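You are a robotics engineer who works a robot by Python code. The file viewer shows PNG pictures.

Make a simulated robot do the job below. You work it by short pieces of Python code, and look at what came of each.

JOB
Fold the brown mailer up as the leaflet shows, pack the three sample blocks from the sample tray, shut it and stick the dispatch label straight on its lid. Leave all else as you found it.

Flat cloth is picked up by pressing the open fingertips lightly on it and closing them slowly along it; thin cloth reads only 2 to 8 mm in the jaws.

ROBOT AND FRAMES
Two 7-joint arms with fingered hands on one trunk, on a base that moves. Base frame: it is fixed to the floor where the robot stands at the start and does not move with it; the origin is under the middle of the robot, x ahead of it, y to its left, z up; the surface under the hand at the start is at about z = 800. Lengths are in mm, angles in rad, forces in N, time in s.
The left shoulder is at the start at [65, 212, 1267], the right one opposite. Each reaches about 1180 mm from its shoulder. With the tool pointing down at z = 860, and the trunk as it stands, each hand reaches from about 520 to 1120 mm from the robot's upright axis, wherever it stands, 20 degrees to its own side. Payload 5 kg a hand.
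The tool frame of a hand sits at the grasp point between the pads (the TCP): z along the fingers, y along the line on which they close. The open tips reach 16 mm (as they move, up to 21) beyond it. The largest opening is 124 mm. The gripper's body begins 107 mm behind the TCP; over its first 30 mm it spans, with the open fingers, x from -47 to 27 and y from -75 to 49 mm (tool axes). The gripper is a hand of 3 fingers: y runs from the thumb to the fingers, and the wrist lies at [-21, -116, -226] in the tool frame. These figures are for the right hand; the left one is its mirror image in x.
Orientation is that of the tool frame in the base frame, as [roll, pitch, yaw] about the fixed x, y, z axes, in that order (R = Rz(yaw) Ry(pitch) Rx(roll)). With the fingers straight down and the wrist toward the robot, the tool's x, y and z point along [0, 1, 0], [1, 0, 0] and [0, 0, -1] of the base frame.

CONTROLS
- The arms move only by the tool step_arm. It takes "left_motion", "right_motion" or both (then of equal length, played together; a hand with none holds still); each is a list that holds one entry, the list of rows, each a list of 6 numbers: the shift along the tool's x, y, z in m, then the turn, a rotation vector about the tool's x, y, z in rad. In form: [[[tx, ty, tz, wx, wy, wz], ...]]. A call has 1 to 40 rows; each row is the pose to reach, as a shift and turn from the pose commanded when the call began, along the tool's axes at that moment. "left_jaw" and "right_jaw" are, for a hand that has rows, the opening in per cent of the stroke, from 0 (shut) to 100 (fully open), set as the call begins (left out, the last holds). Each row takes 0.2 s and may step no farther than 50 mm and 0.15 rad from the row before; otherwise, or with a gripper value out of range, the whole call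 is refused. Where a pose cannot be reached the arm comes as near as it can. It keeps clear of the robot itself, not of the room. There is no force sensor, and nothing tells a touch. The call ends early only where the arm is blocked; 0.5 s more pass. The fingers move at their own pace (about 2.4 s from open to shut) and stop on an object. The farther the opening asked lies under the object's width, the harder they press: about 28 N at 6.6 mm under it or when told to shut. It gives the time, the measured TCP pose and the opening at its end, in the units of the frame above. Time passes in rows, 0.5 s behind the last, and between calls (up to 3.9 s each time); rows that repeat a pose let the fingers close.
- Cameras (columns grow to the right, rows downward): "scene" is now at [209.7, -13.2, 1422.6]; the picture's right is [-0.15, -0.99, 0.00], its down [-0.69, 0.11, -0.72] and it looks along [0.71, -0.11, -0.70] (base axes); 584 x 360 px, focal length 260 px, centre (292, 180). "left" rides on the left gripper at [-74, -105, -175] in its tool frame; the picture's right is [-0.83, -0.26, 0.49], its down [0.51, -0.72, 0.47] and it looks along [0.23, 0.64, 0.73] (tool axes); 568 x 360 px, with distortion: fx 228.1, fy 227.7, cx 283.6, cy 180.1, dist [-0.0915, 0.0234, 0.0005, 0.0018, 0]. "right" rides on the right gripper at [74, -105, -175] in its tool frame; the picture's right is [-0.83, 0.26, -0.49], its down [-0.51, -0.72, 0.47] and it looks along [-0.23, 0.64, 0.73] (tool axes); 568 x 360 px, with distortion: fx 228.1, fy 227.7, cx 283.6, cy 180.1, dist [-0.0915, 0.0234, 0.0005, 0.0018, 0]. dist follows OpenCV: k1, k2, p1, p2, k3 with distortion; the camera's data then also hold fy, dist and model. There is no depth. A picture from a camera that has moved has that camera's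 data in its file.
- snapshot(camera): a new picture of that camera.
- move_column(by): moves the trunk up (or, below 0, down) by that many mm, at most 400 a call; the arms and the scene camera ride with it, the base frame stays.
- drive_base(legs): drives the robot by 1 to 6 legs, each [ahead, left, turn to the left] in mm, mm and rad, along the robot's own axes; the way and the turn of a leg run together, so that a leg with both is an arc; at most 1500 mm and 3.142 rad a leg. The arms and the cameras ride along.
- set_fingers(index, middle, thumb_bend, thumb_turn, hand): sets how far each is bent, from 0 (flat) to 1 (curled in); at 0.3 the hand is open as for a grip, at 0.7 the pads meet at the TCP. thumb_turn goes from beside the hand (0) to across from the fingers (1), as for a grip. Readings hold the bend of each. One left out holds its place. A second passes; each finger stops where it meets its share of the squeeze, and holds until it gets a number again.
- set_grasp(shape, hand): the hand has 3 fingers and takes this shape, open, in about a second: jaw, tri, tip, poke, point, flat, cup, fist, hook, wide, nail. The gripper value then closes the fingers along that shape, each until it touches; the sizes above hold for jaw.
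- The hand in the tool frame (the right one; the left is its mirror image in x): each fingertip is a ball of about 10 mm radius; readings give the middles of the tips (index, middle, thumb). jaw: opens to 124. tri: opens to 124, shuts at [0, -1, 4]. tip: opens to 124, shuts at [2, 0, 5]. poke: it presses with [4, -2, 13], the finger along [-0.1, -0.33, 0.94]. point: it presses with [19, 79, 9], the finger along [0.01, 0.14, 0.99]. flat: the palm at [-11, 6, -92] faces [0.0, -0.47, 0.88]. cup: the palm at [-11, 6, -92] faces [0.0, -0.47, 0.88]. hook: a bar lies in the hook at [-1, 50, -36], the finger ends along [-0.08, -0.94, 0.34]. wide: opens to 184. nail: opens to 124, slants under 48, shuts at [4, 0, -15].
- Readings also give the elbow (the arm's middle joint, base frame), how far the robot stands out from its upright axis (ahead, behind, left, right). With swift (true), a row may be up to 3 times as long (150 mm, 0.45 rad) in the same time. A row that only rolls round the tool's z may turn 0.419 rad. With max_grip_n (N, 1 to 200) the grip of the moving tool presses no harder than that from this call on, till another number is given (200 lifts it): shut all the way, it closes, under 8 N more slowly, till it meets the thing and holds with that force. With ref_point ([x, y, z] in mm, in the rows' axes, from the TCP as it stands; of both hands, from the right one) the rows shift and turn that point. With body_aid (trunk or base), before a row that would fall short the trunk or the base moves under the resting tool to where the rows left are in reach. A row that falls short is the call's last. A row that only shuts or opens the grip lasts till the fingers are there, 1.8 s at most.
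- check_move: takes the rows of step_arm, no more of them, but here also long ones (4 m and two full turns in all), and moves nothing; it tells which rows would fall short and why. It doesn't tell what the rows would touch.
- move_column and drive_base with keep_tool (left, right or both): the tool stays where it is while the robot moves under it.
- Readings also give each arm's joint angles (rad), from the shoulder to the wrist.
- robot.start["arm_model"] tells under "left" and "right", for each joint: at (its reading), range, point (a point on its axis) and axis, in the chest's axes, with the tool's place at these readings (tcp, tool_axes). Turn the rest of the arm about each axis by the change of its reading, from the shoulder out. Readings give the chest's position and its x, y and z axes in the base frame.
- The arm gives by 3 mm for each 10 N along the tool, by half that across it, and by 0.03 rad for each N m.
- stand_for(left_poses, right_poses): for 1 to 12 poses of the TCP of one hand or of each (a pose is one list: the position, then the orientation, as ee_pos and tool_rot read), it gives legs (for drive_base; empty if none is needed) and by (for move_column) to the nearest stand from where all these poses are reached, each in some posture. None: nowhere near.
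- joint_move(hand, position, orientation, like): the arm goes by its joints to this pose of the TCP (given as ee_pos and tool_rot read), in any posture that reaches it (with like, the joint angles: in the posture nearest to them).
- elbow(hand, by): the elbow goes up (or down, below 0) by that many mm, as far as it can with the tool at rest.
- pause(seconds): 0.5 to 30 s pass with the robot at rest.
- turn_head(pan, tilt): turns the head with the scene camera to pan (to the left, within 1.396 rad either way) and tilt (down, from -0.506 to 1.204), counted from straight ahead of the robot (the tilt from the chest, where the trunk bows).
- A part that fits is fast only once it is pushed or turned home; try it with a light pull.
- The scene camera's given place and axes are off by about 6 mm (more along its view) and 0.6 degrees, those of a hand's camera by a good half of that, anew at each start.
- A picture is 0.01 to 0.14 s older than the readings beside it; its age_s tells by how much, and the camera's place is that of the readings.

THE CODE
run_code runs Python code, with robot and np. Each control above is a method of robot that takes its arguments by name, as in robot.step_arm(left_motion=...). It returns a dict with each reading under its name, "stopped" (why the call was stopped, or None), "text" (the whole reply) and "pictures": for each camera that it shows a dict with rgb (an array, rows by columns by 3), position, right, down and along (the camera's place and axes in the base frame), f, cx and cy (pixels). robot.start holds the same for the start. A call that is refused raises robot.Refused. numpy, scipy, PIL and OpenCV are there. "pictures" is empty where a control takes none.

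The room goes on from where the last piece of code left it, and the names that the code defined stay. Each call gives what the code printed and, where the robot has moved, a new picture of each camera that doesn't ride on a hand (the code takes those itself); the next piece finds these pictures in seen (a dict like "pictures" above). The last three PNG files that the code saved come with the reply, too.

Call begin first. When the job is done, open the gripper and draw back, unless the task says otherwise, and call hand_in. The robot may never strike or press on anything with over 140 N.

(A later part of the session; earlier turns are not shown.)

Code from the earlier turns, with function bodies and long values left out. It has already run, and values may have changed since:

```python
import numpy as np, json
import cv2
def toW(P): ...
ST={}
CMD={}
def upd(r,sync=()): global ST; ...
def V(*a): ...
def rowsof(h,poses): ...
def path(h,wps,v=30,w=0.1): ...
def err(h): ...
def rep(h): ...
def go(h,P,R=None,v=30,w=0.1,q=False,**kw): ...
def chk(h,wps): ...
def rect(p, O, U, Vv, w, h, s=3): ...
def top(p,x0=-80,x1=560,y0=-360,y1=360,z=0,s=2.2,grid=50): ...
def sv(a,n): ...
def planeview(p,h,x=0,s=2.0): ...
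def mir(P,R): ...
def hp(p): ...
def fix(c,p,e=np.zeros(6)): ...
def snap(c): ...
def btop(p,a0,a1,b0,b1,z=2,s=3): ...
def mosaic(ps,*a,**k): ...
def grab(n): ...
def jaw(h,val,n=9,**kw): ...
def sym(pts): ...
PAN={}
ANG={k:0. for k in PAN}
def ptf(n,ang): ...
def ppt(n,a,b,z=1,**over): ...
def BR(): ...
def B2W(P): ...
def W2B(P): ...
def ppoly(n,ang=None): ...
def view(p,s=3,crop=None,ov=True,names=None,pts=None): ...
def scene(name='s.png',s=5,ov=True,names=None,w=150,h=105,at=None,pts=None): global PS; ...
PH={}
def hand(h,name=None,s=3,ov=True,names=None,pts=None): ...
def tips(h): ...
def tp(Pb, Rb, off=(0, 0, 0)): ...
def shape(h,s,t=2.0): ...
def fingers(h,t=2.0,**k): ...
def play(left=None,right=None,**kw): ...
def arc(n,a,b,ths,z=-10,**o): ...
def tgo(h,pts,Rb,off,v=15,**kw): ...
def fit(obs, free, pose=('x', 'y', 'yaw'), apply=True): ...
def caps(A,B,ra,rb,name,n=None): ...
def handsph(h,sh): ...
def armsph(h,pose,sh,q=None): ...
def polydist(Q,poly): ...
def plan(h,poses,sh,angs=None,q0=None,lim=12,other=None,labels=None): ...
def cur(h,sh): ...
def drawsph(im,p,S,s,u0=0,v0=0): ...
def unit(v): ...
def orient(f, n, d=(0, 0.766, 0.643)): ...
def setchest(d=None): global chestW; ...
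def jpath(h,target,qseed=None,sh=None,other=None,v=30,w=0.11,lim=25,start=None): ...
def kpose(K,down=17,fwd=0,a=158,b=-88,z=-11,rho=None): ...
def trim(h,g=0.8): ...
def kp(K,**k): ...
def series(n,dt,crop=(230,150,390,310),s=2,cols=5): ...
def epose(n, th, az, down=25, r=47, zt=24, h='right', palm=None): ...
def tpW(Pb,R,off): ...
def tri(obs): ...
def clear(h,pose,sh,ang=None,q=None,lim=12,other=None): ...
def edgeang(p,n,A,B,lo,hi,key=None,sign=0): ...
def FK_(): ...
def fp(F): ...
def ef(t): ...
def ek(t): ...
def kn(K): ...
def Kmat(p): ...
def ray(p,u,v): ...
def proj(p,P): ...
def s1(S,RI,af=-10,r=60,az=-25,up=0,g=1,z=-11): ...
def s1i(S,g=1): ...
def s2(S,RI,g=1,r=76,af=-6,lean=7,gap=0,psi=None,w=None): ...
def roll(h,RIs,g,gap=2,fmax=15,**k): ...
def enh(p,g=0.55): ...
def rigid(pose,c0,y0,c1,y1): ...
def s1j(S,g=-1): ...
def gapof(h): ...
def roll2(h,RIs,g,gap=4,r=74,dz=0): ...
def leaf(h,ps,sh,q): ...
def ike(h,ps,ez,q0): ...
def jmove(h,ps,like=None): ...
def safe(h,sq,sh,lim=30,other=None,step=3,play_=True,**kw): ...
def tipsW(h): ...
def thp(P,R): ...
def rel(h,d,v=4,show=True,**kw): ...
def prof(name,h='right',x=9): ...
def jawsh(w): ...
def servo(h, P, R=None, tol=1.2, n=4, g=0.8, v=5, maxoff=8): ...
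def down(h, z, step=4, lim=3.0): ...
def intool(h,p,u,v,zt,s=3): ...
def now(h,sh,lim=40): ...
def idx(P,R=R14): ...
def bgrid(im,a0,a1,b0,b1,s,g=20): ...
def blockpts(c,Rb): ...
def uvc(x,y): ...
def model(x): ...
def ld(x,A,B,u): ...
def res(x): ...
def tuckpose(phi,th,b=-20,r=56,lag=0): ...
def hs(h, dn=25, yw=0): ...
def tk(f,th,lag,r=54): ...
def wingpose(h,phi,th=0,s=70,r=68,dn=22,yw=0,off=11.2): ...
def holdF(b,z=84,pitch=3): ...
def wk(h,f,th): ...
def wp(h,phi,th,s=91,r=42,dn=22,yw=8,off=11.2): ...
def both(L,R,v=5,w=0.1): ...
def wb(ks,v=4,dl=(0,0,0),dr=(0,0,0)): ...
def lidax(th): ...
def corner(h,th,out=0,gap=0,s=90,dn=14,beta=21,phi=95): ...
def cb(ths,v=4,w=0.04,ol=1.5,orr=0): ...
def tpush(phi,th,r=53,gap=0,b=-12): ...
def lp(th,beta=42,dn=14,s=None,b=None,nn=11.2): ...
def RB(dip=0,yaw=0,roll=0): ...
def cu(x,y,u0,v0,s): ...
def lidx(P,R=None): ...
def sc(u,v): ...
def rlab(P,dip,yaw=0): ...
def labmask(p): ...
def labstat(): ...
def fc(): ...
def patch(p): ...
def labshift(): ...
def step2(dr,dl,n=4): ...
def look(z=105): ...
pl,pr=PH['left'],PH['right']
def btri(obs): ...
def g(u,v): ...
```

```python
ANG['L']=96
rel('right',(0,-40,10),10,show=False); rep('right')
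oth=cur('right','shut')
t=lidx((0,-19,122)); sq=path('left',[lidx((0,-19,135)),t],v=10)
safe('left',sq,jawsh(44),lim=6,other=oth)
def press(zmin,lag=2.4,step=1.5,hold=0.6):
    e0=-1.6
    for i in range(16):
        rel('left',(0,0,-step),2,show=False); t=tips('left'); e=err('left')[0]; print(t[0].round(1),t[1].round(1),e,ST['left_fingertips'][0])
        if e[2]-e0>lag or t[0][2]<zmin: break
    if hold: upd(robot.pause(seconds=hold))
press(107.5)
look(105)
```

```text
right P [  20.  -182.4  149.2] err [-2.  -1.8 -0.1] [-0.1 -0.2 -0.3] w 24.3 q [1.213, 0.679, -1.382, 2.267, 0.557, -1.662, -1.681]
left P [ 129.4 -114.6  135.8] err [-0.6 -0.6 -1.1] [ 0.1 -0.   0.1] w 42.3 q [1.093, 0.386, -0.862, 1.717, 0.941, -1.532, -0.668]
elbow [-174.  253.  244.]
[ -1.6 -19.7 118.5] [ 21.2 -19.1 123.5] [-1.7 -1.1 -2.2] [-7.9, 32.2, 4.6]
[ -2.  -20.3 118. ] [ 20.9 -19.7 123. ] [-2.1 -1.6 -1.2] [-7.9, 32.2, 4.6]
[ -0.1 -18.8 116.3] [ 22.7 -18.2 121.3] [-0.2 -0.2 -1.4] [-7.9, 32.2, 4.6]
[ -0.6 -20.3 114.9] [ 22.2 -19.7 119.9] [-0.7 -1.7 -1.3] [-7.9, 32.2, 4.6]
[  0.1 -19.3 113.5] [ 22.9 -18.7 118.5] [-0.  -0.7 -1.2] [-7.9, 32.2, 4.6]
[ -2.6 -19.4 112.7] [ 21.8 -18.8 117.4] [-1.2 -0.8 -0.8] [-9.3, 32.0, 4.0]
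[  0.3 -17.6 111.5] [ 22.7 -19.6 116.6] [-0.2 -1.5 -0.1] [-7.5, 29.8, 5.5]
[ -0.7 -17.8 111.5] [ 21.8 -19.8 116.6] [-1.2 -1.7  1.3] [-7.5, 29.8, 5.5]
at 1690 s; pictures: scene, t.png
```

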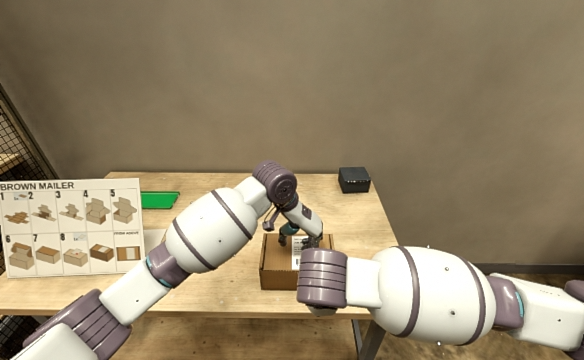

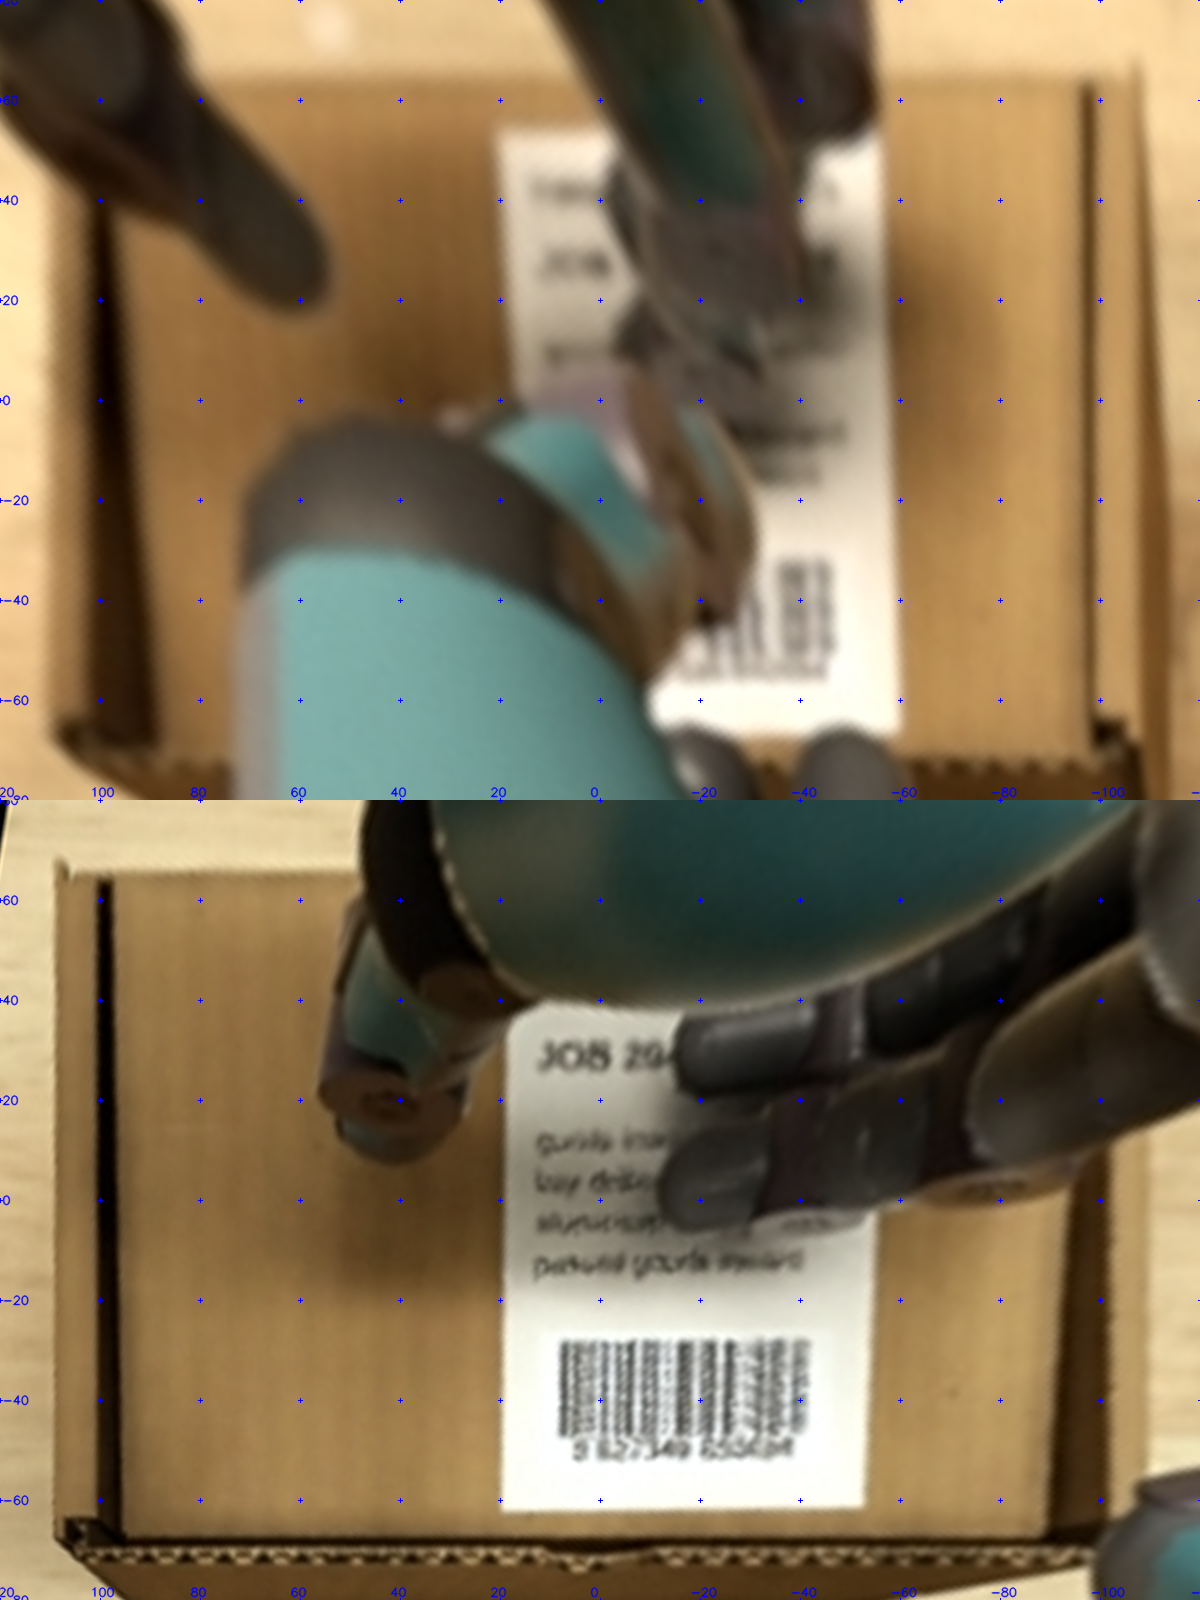

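```python
rel('left',(0,0,16),5,show=False)
def zl(a): return 111.5+a*0.107
def press2(a,b,lag=2.6):
    up=CMD['left'][0].copy(); t=lidx((a,b,zl(a)+14)); t2=lidx((a,b,zl(a)+4))
    print('plan',end=' '); plan('left',[lidx((a,b,zl(a)))],jawsh(44),lim=8,other=cur('right','shut'))
    play(left=path('left',[t,t2],v=8))
    for i in range(9):
        rel('left',(0,0,-1.5),2,show=False); e=err('left')[0]
        if e[2]+1.4>lag or tips('left')[0][2]<zl(a)-3: break
    upd(robot.pause(seconds=0.6)); print((a,b),tips('left')[0].round(1),e)
    rel('left',(0,0,16),5,show=False)
rel('right',(0,-70,20),12,show=False); rep('right')
for a,b in ((-24,-19),(-44,-19)): press2(a,b)
look(105)
```

```text
right P [  21.9 -253.1  167.7] err [-0.1 -2.5 -1.6] [-0.1 -0.1 -0.3] w 24.3 q [1.22, 0.852, -1.339, 2.335, 0.614, -1.585, -1.744]
plan 0 e0 [ 1.1  0.4 -0.9  1.8  0.9 -1.5 -0.6] el [-189.  263.  233.] L/idx3:2 L/mid3:5
(-24, -19) [-24.6 -18.6 110.2] [-0.7 -2.1  2. ]
plan 0 e0 [ 1.   0.4 -0.9  1.8  0.9 -1.5 -0.6] el [-198.  270.  226.] L/idx3:2 L/mid3:5
(-44, -19) [-44.5 -17.3 107.2] [-0.9 -1.3  1.7]
at 1705 s; pictures: scene, t.png
```

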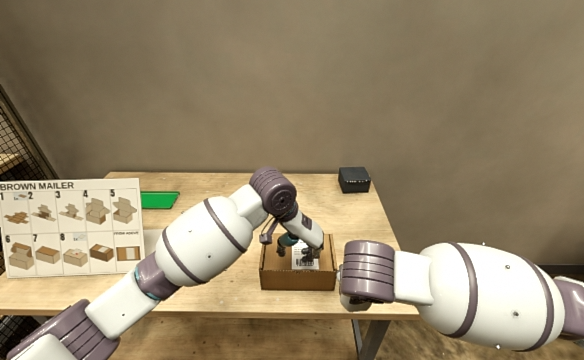

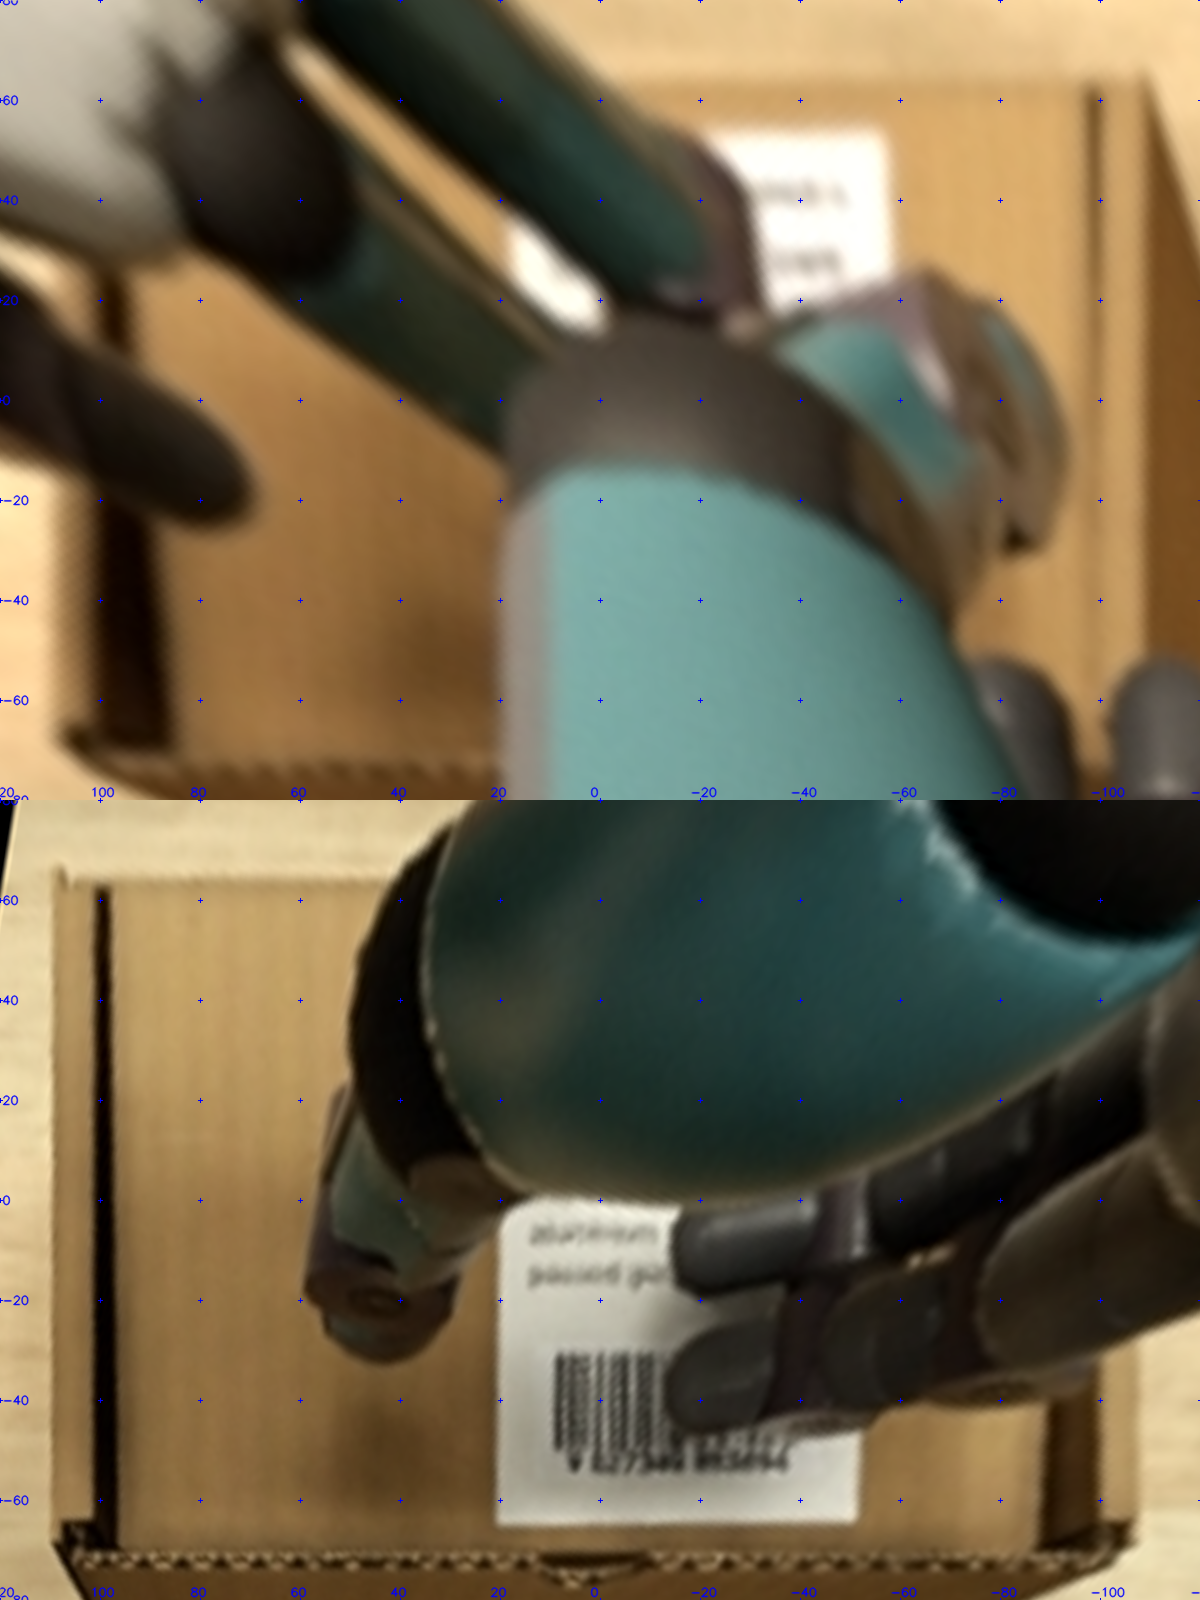

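```python
for a,b in ((-45,7),(-45,-44),(0,-44),(0,7),(41,7),(41,-44),(22,-19)): press2(a,b)
go('left',*lidx((60,0,200)),v=15)
pl=PH['left']=snap('left')
sv(view(pl,3,None,False),'l.png'); scene('s.png',5,ov=False)
```

```text
plan 0 e0 [ 1.   0.5 -0.9  1.8  0.9 -1.5 -0.6] el [-207.  290.  229.] L/idx3:2 L/mid3:5
(-45, 7) [-46.1   7.8 108.8] [-0.6  0.5  1.5]
plan 0 e0 [ 1.   0.4 -0.9  1.8  0.9 -1.5 -0.6] el [-190.  251.  225.] L/idx3:2 L/mid3:5 OTHER:mid3/idx1:36
(-45, -44) [-46.9 -42.3 107.7] [-0.7 -0.3  1.5]
plan 0 e0 [ 1.1  0.3 -0.9  1.7  0.9 -1.5 -0.7] el [-170.  236.  240.] L/idx3:3 L/mid3:5
(0, -44) [ -0.9 -44.4 110.6] [-0.4 -2.2  1.2]
plan 0 e0 [ 1.1  0.4 -0.8  1.7  1.  -1.5 -0.7] el [-185.  274.  241.] L/idx3:3 L/mid3:5
(0, 7) [ -0.3   8.  110.5] [-0.6 -1.2  1.7]
plan 0 e0 [ 1.1  0.4 -0.8  1.6  1.  -1.5 -0.8] el [-166.  257.  256.] L/idx3:3 L/mid3:5 K/mid3:6
(41, 7) [ 41.2   6.6 116.4] [-0.2 -2.3  1.2]
plan 0 e0 [ 1.1  0.3 -0.9  1.6  0.9 -1.5 -0.7] el [-151.  220.  255.] L/idx3:3 L/mid3:5 K/mid3:6
(41, -44) [ 40.2 -42.8 115.7] [-0.4 -1.4  1.7]
plan 0 e0 [ 1.1  0.4 -0.9  1.6  0.9 -1.5 -0.7] el [-167.  246.  248.] L/idx3:3 L/mid3:5
(22, -19) [ 20.  -17.5 112.7] [-1.7 -1.   2.2]
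left P [188.5 -95.5 212.4] err [-1.5 -0.5 -2.5] [0.1 0.  0. ] w 44.0 q [1.234, 0.358, -0.815, 1.59, 1.03, -1.599, -0.735]
at 1749 s; pictures: scene, l.png, s.png
```

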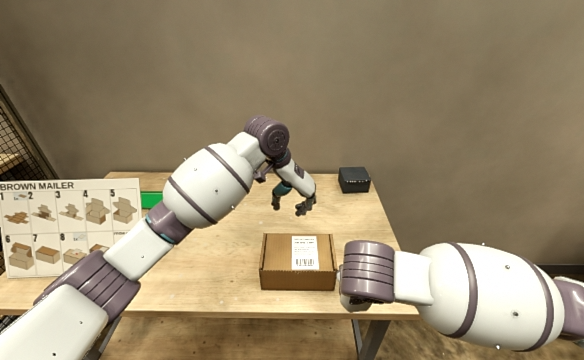

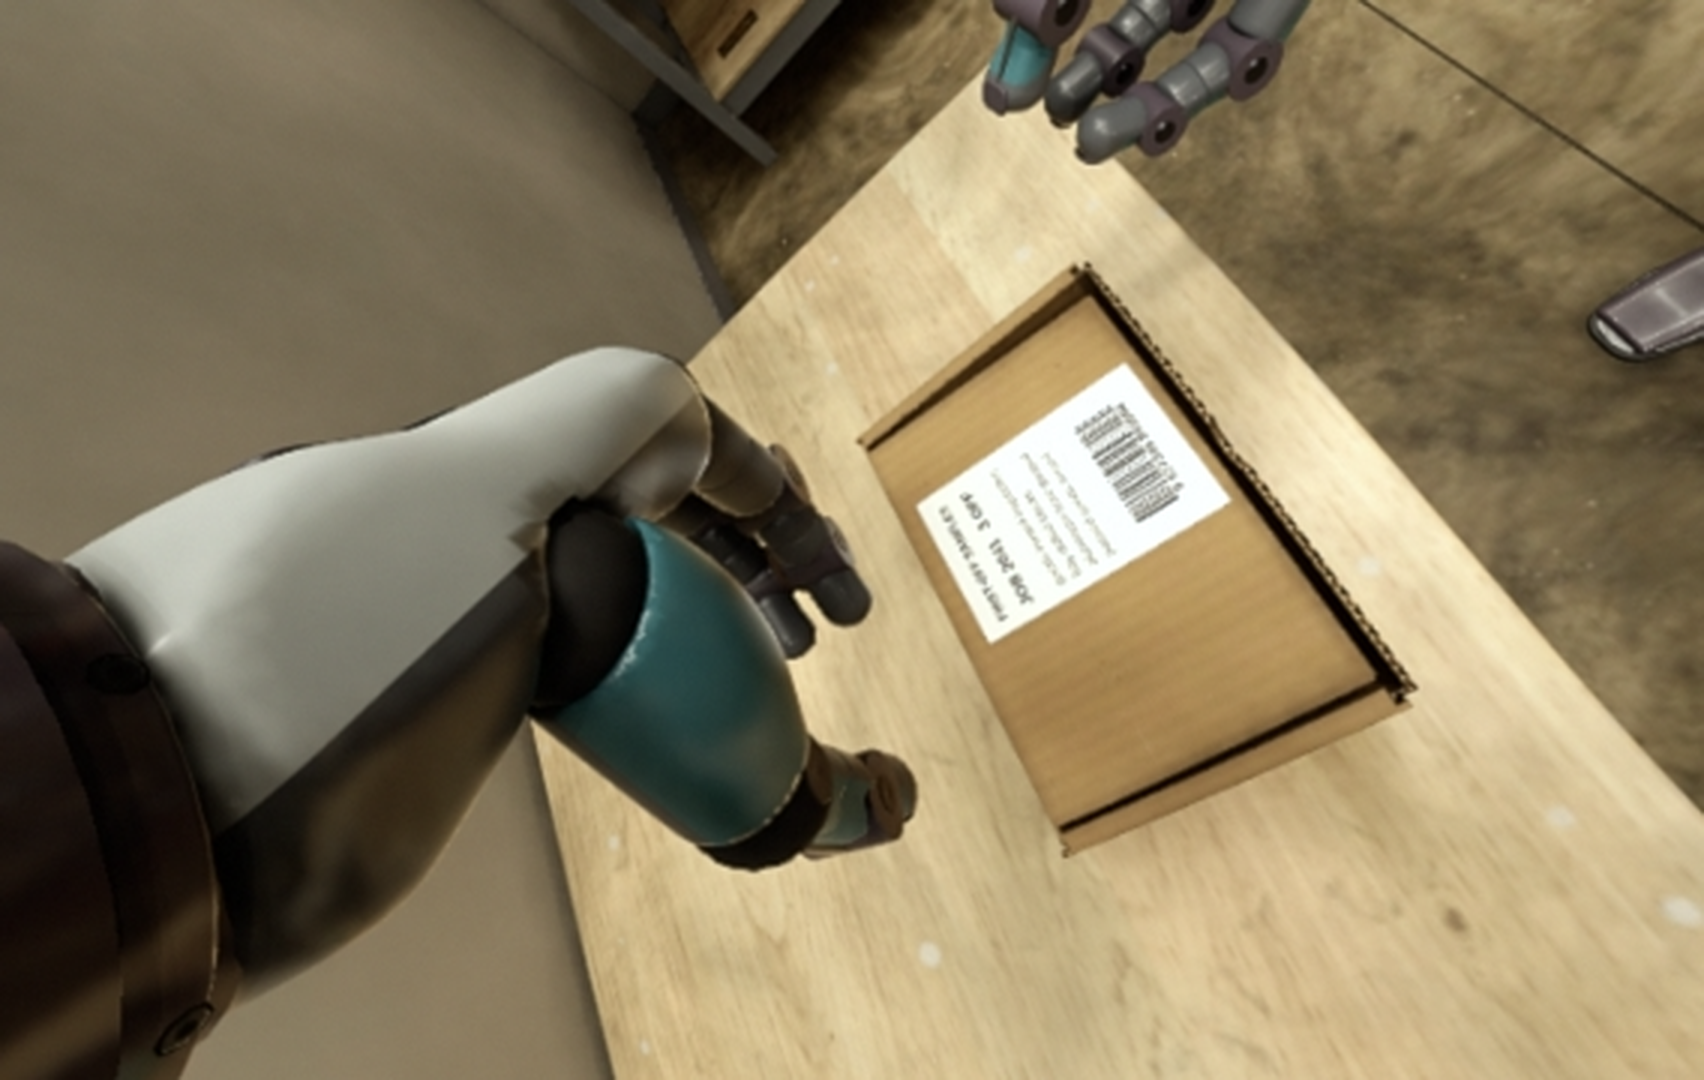

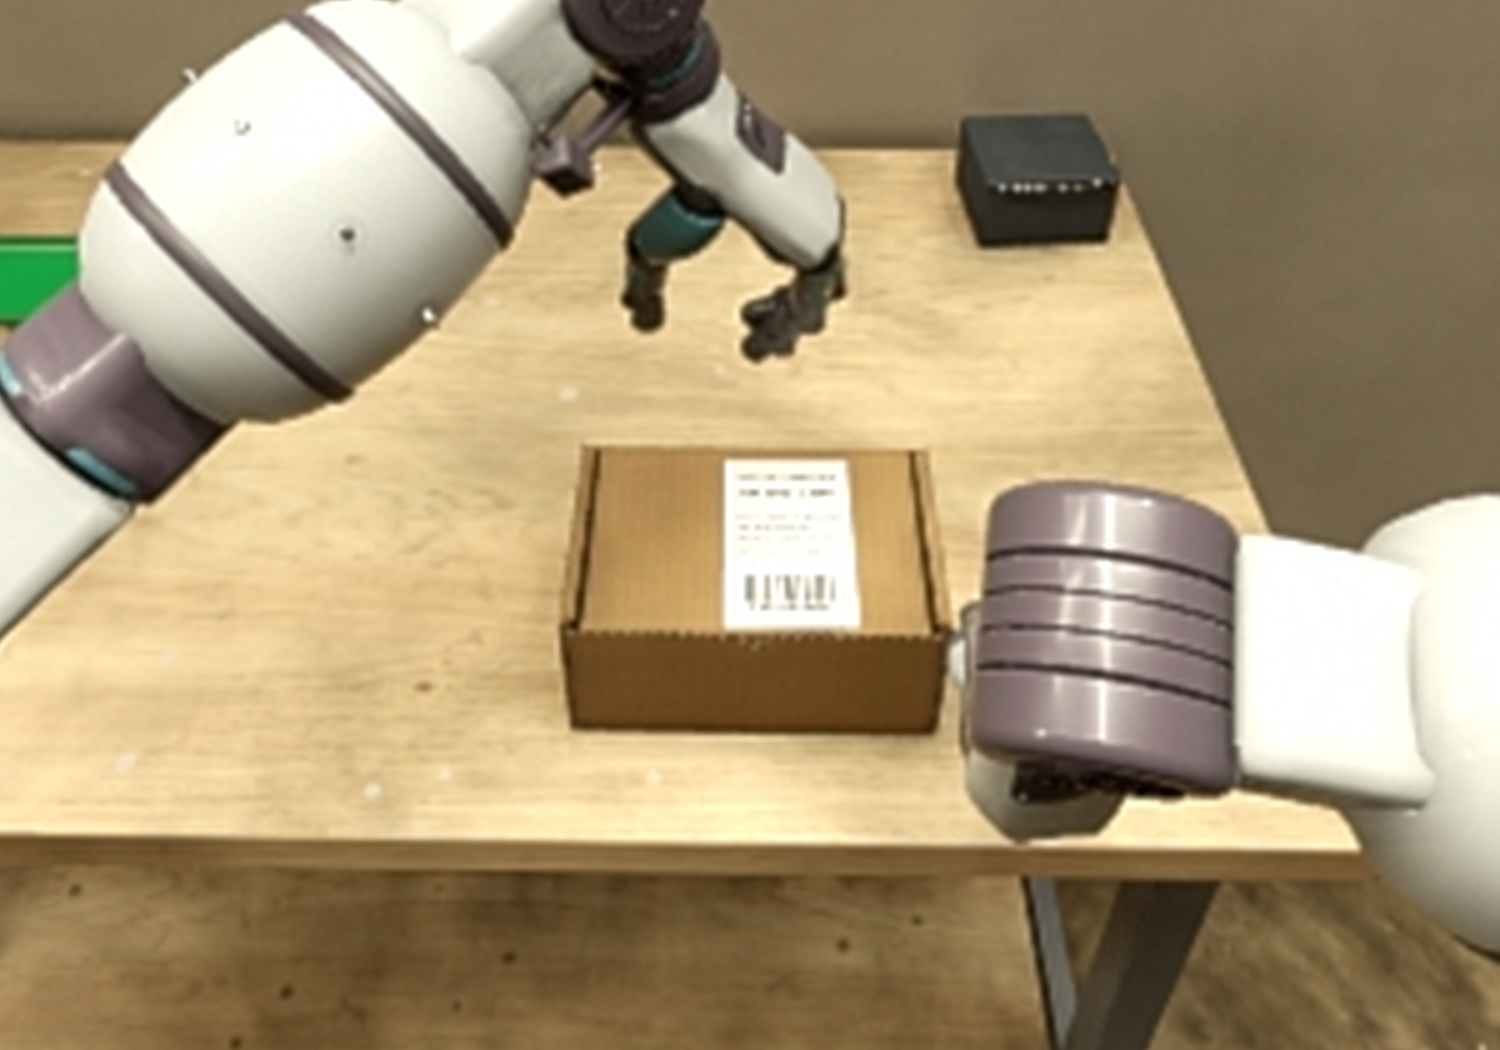

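```python
def lidrect(p,s=7):
    th=np.radians(6.0); ea=V(np.cos(th),0,np.sin(th)); eb=V(0,1,0); O=V(0,0,100.5)
    im=rect(p,B2W(O+ea*80+eb*120),-eb,-ea,240,160,s).copy(); return im
def labfit(im,s=7):
    m=(im[...,2].astype(float)>0.5*(np.median(im[300:900,200:500,2])+np.percentile(im[...,2],97))).astype(np.uint8)
    m[:int(20*s)]=0; m[int(146*s):]=0; m[:,:int(80*s)]=0; m[:,int(200*s):]=0
    cs,_=cv2.findContours(m,cv2.RETR_EXTERNAL,cv2.CHAIN_APPROX_NONE); c=max(cs,key=cv2.contourArea)
    (u,v),(w,h),ang=cv2.minAreaRect(c); return 'a %.1f b %.1f size %.1f x %.1f ang %.2f'%(80-v/s,120-u/s,w/s,h/s,ang)
im=lidrect(pl); print(labfit(im)); sv(bgrid(im,-80,80,-120,120,7,10),'t.png'); LR0=im
```

```text
a -3.1 b -19.0 size 114.0 x 77.0 ang 89.48
at 1749 s; pictures: t.png
```

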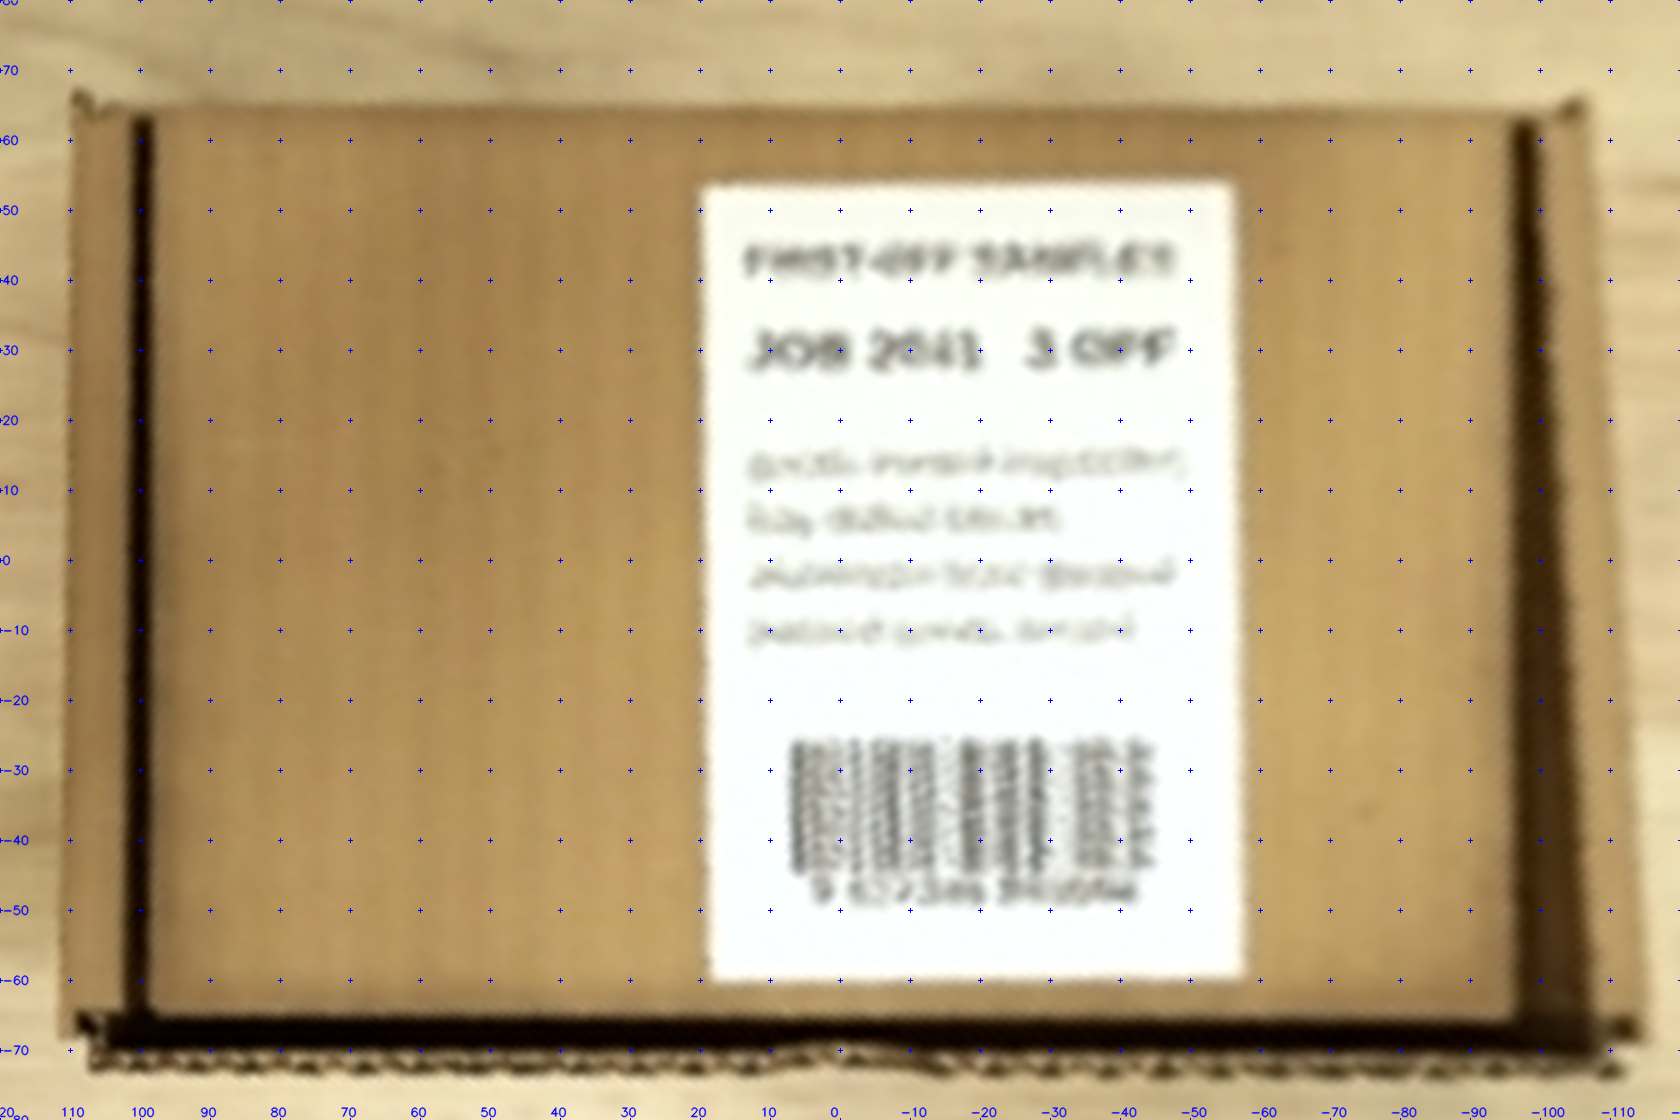

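```python
a,b=-3,-19
play(left=path('left',[lidx((a,b,150)),lidx((a,b,zl(a)+4))],v=12))
for i in range(9):
    rel('left',(0,0,-1.5),2,show=False); e=err('left')[0]
    if e[2]+1.4>1.5: break
print(tips('left')[0].round(1),e)
for i in range(3):
    rel('left',(2.5,0,0.27),1.3,show=False); print(tips('left')[0].round(1),err('left')[0],ST['left_fingertips'][0])
rel('left',(0,0,16),5,show=False)
go('left',*lidx((60,0,200)),v=15)
pl=PH['left']=snap('left')
im=lidrect(pl); print(labfit(im)); sv(bgrid(im,-80,80,-120,120,7,10),'t.png')
```

```text
[ -4.1 -18.9 112.4] [-1.2  0.2  0.1]
[ -2.1 -17.8 112.2] [-0.8 -0.8  0.1] [-8.9, 30.7, 5.4]
[  1.8 -17.4 112.5] [-0.   0.1 -0.4] [-8.1, 31.1, 5.0]
[  4.9 -16.  112.5] [ 0.6  1.4 -0.6] [-8.1, 31.1, 5.0]
left P [189.9 -95.1 214.4] err [-0.1 -0.1 -0.5] [0.2 0.  0.1] w 43.4 q [1.236, 0.358, -0.815, 1.59, 1.031, -1.6, -0.735]
a -4.0 b -20.3 size 114.5 x 77.3 ang 89.45
at 1757 s; pictures: scene, t.png
```

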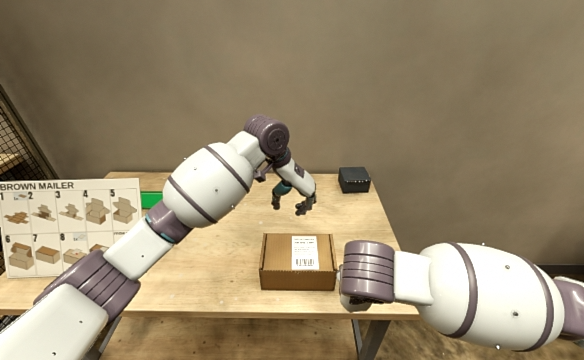

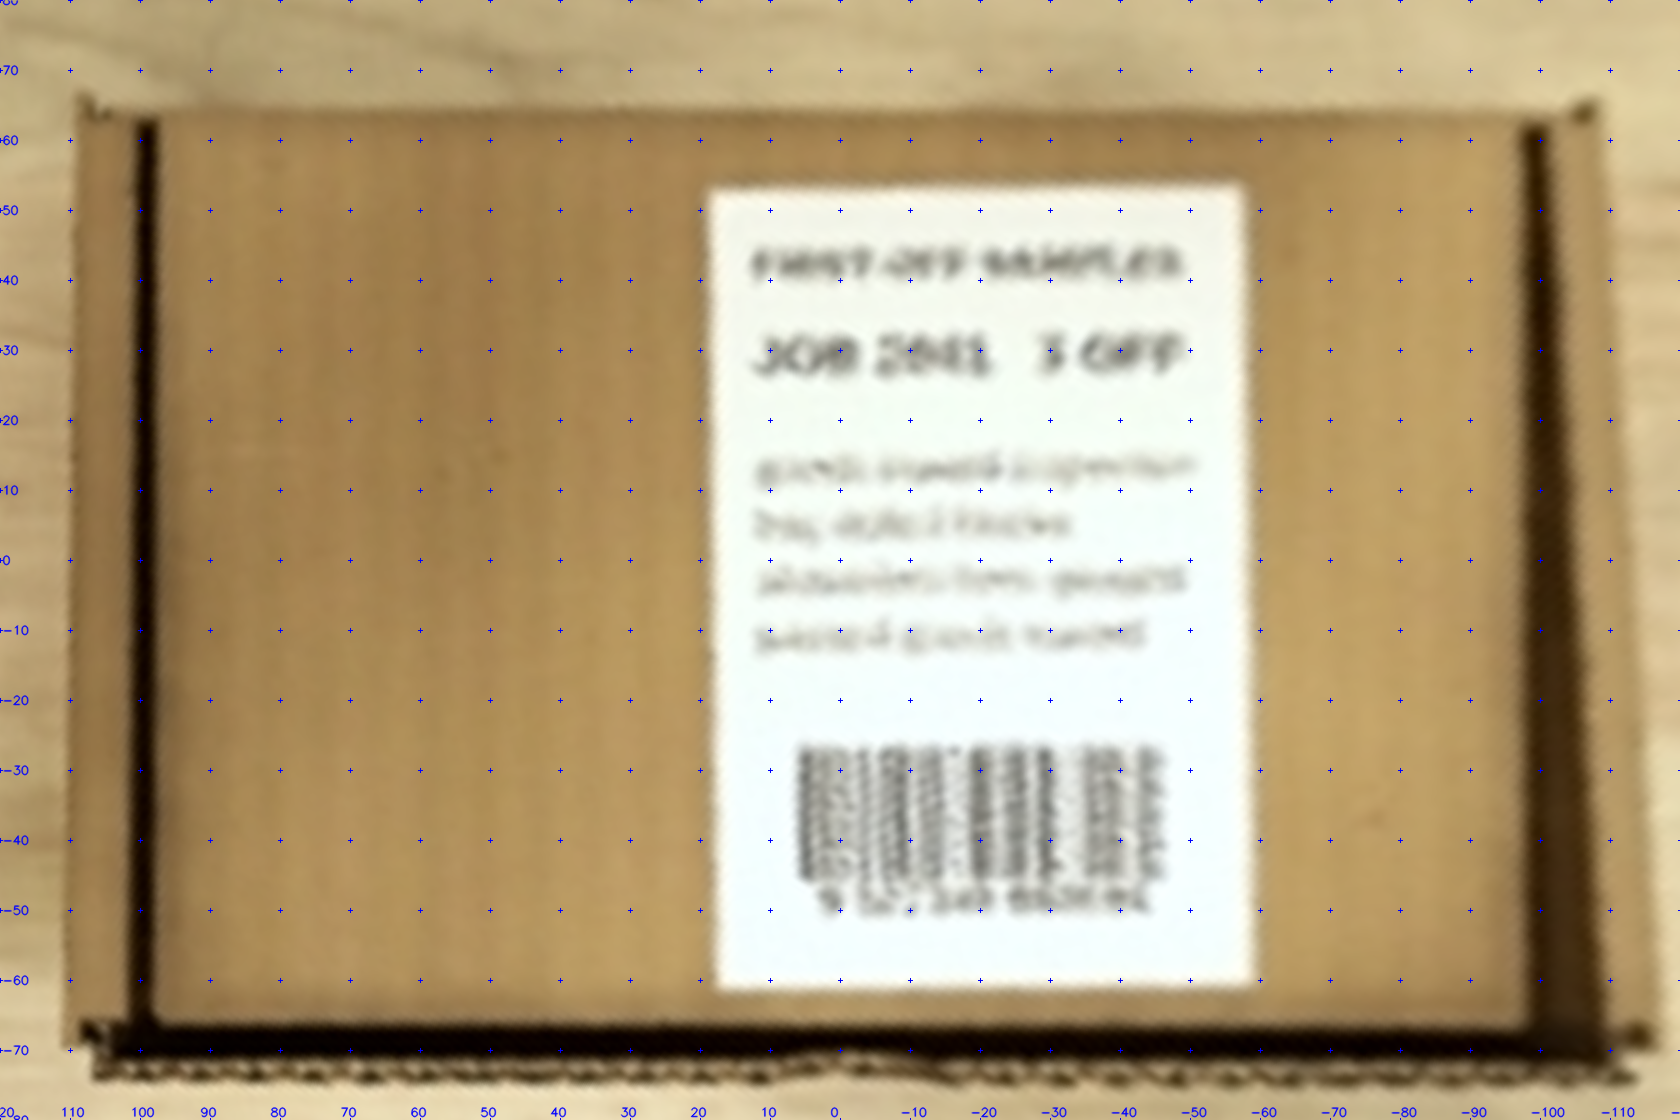

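```python
a,b=-3,-21
play(left=path('left',[lidx((a,b,150)),lidx((a,b,zl(a)+4))],v=12))
for i in range(9):
    rel('left',(0,0,-1.2),2,show=False); e=err('left')[0]
    if e[2]+1.4>2.3: break
print(tips('left')[0].round(1),e)
for i in range(3):
    rel('left',(0,2.7,0),1.4,show=False); print(tips('left')[0].round(1),err('left')[0],ST['left_fingertips'][0])
rel('left',(0,0,16),5,show=False)
go('left',*lidx((60,0,200)),v=15)
pl=PH['left']=snap('left')
im=lidrect(pl); print(labfit(im)); sv(bgrid(im,-80,80,-120,120,7,10),'t.png')
```

```text
[ -2.9 -20.4 112.1] [-0.3 -1.3  1.2]
[ -3.3 -21.  112.2] [ 0.2 -2.   0.3] [-8.4, 32.8, 3.2]
[ -4.3 -19.1 112.2] [ 0.1 -3.1  1.8] [-9.4, 32.8, 4.7]
[ -4.8 -15.9 111. ] [-0.9 -3.9  0.6] [-9.0, 31.6, 5.0]
left P [186.5 -95.  212.6] err [-3.5 -0.  -2.3] [0.1 0.  0. ] w 43.4 q [1.234, 0.358, -0.817, 1.592, 1.03, -1.599, -0.733]
a -2.4 b -19.3 size 114.2 x 77.0 ang 89.55
at 1766 s; pictures: scene, t.png
```

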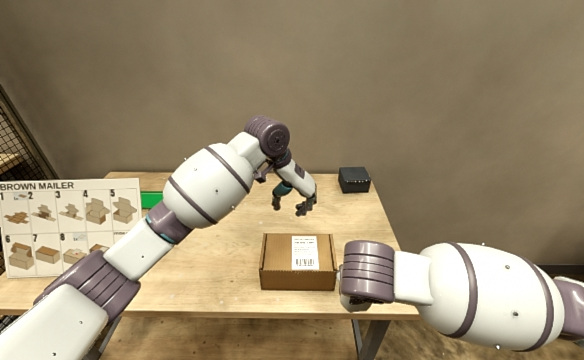

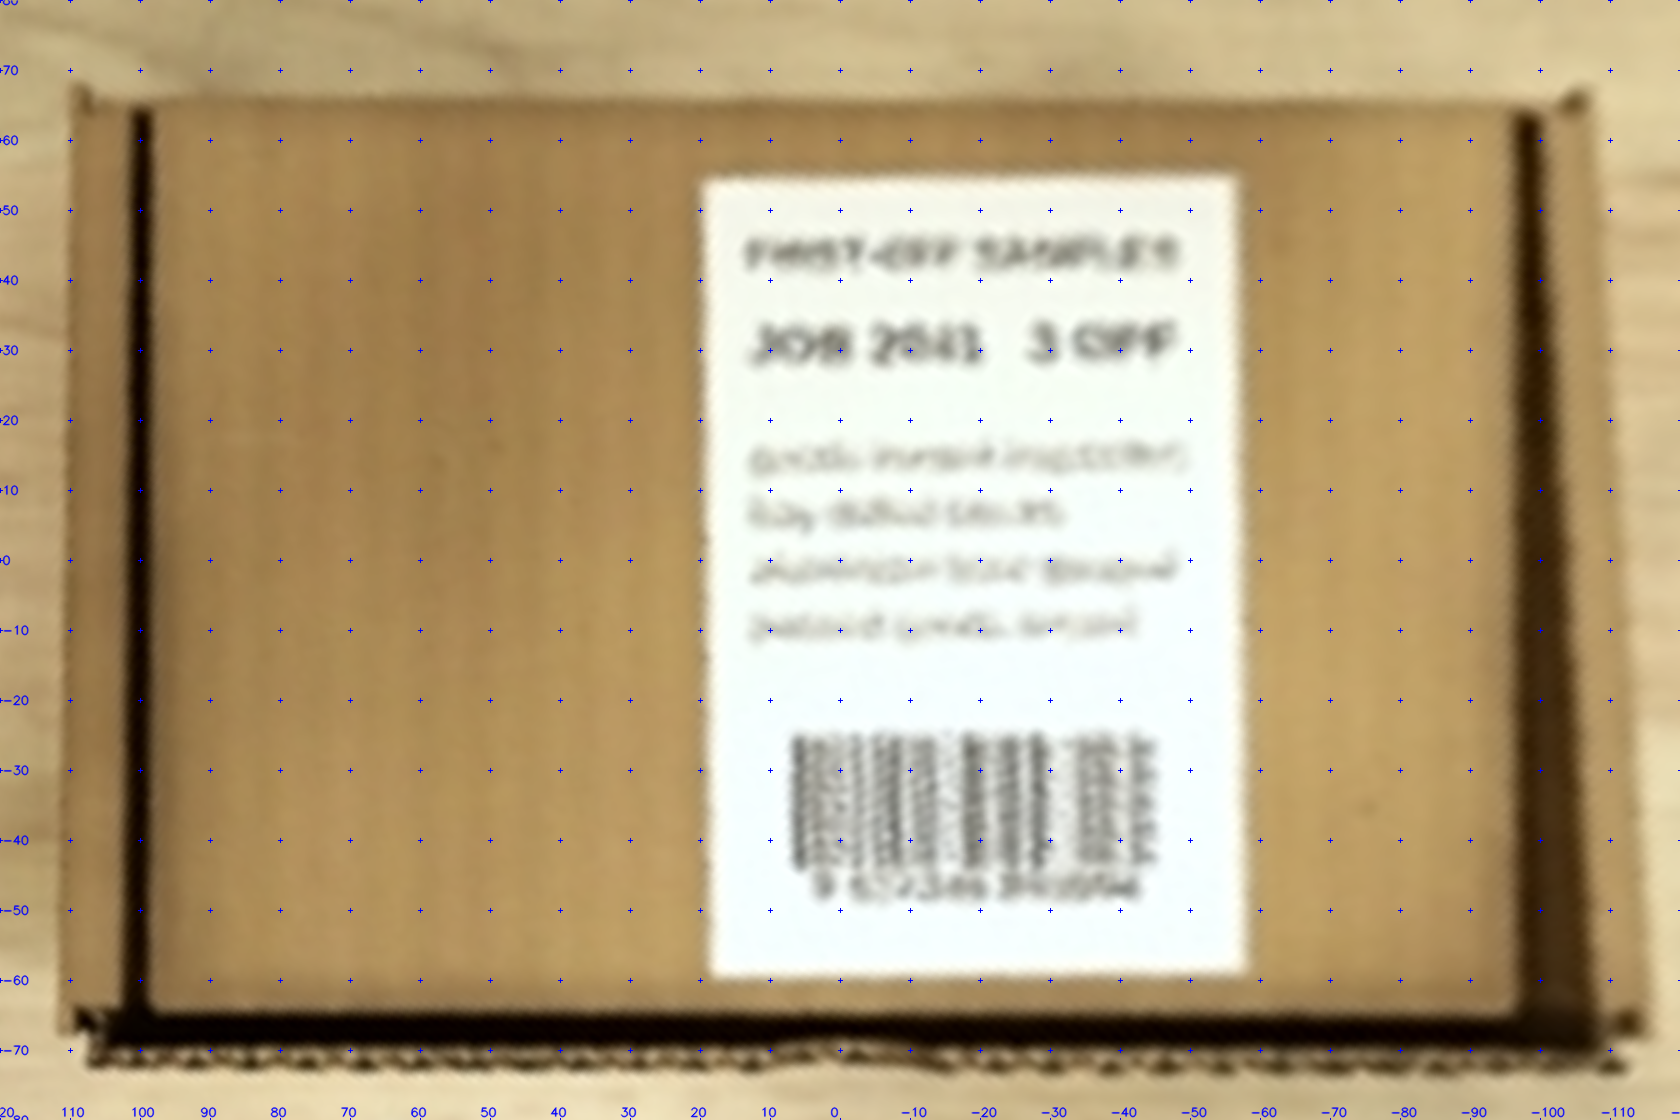

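```python
import glob,os
print(sorted(glob.glob('*.png')))
tR=(V(0,-330,230),RB(20))
sq=path('right',[tR],v=20,w=0.08); safe('right',sq,'shut',lim=25)
tL=(V(40,130,260),hs('left',30,10))
sq=jpath('left',tL,sh=jawsh(44),lim=30)
```

```text
['a.png', 'b.png', 'c.png', 'h1.png', 'h2.png', 'h3.png', 'l.png', 'l0.png', 'l1.png', 'l2.png', 'l3.png', 'left.png', 'o.png', 'p1.png', 'r.png', 'r1.png', 'r2.png', 'right.png', 'room.png', 's.png', 's1.png', 'scene.png', 'st.png', 't.png', 'z.png']
  5 / 6 [   0. -330.  230.] e2 
NOT PLAYED
jpath 21 rows [ 1.2  0.4 -0.8  1.6  1.  -1.6 -0.7] -> [ 0.5  0.   0.5  2.2  1.  -1.6  0.5]
at 1766 s; pictures: scene
```

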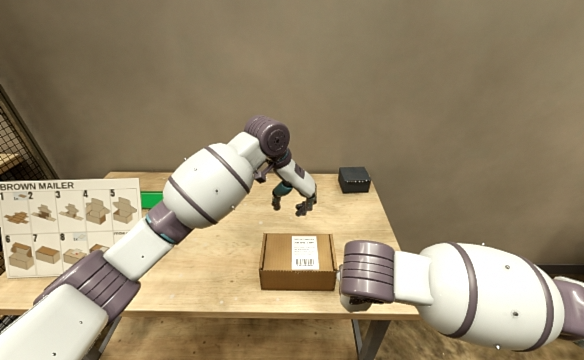

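```python
play(left=sq); rep('left')
tR=(V(40,-350,250),RB(20))
sq=path('right',[tR],v=20,w=0.08); ok=safe('right',sq,'shut',lim=25)
if ok:
    print(jaw('right',100,12,max_grip_n=200)); 
print(jaw('left',100,10)); now('left',jawsh(124),60); now('right',jawsh(124),60)
PS=snap('scene'); sv(view(PS,3,None,False),'s.png')
sv(view(PS,11,(0,172,155,285),False),'z.png')
```

```text
left P [ 38.5 130.3 260.9] err [-1.5  0.3  0.9] [ 0.2 -0.1 -0.1] w 43.4 q [0.293, 0.431, 0.272, 2.164, 1.157, -1.232, 0.703]
right P [  39.5 -352.4  246.1] err [-0.5 -2.4 -3.9] [ 0.   0.  -0.1] w 24.3 q [1.276, 1.112, -1.23, 2.412, 0.726, -1.456, -1.866]
elbow [-302. -740.  417.]
116.4
118.6
left [ 38. 130. 261.] el [-475.  307.  109.] 
right [  39. -353.  246.] el [-303. -741.  414.]
at 1788 s; pictures: scene, s.png, z.png
```

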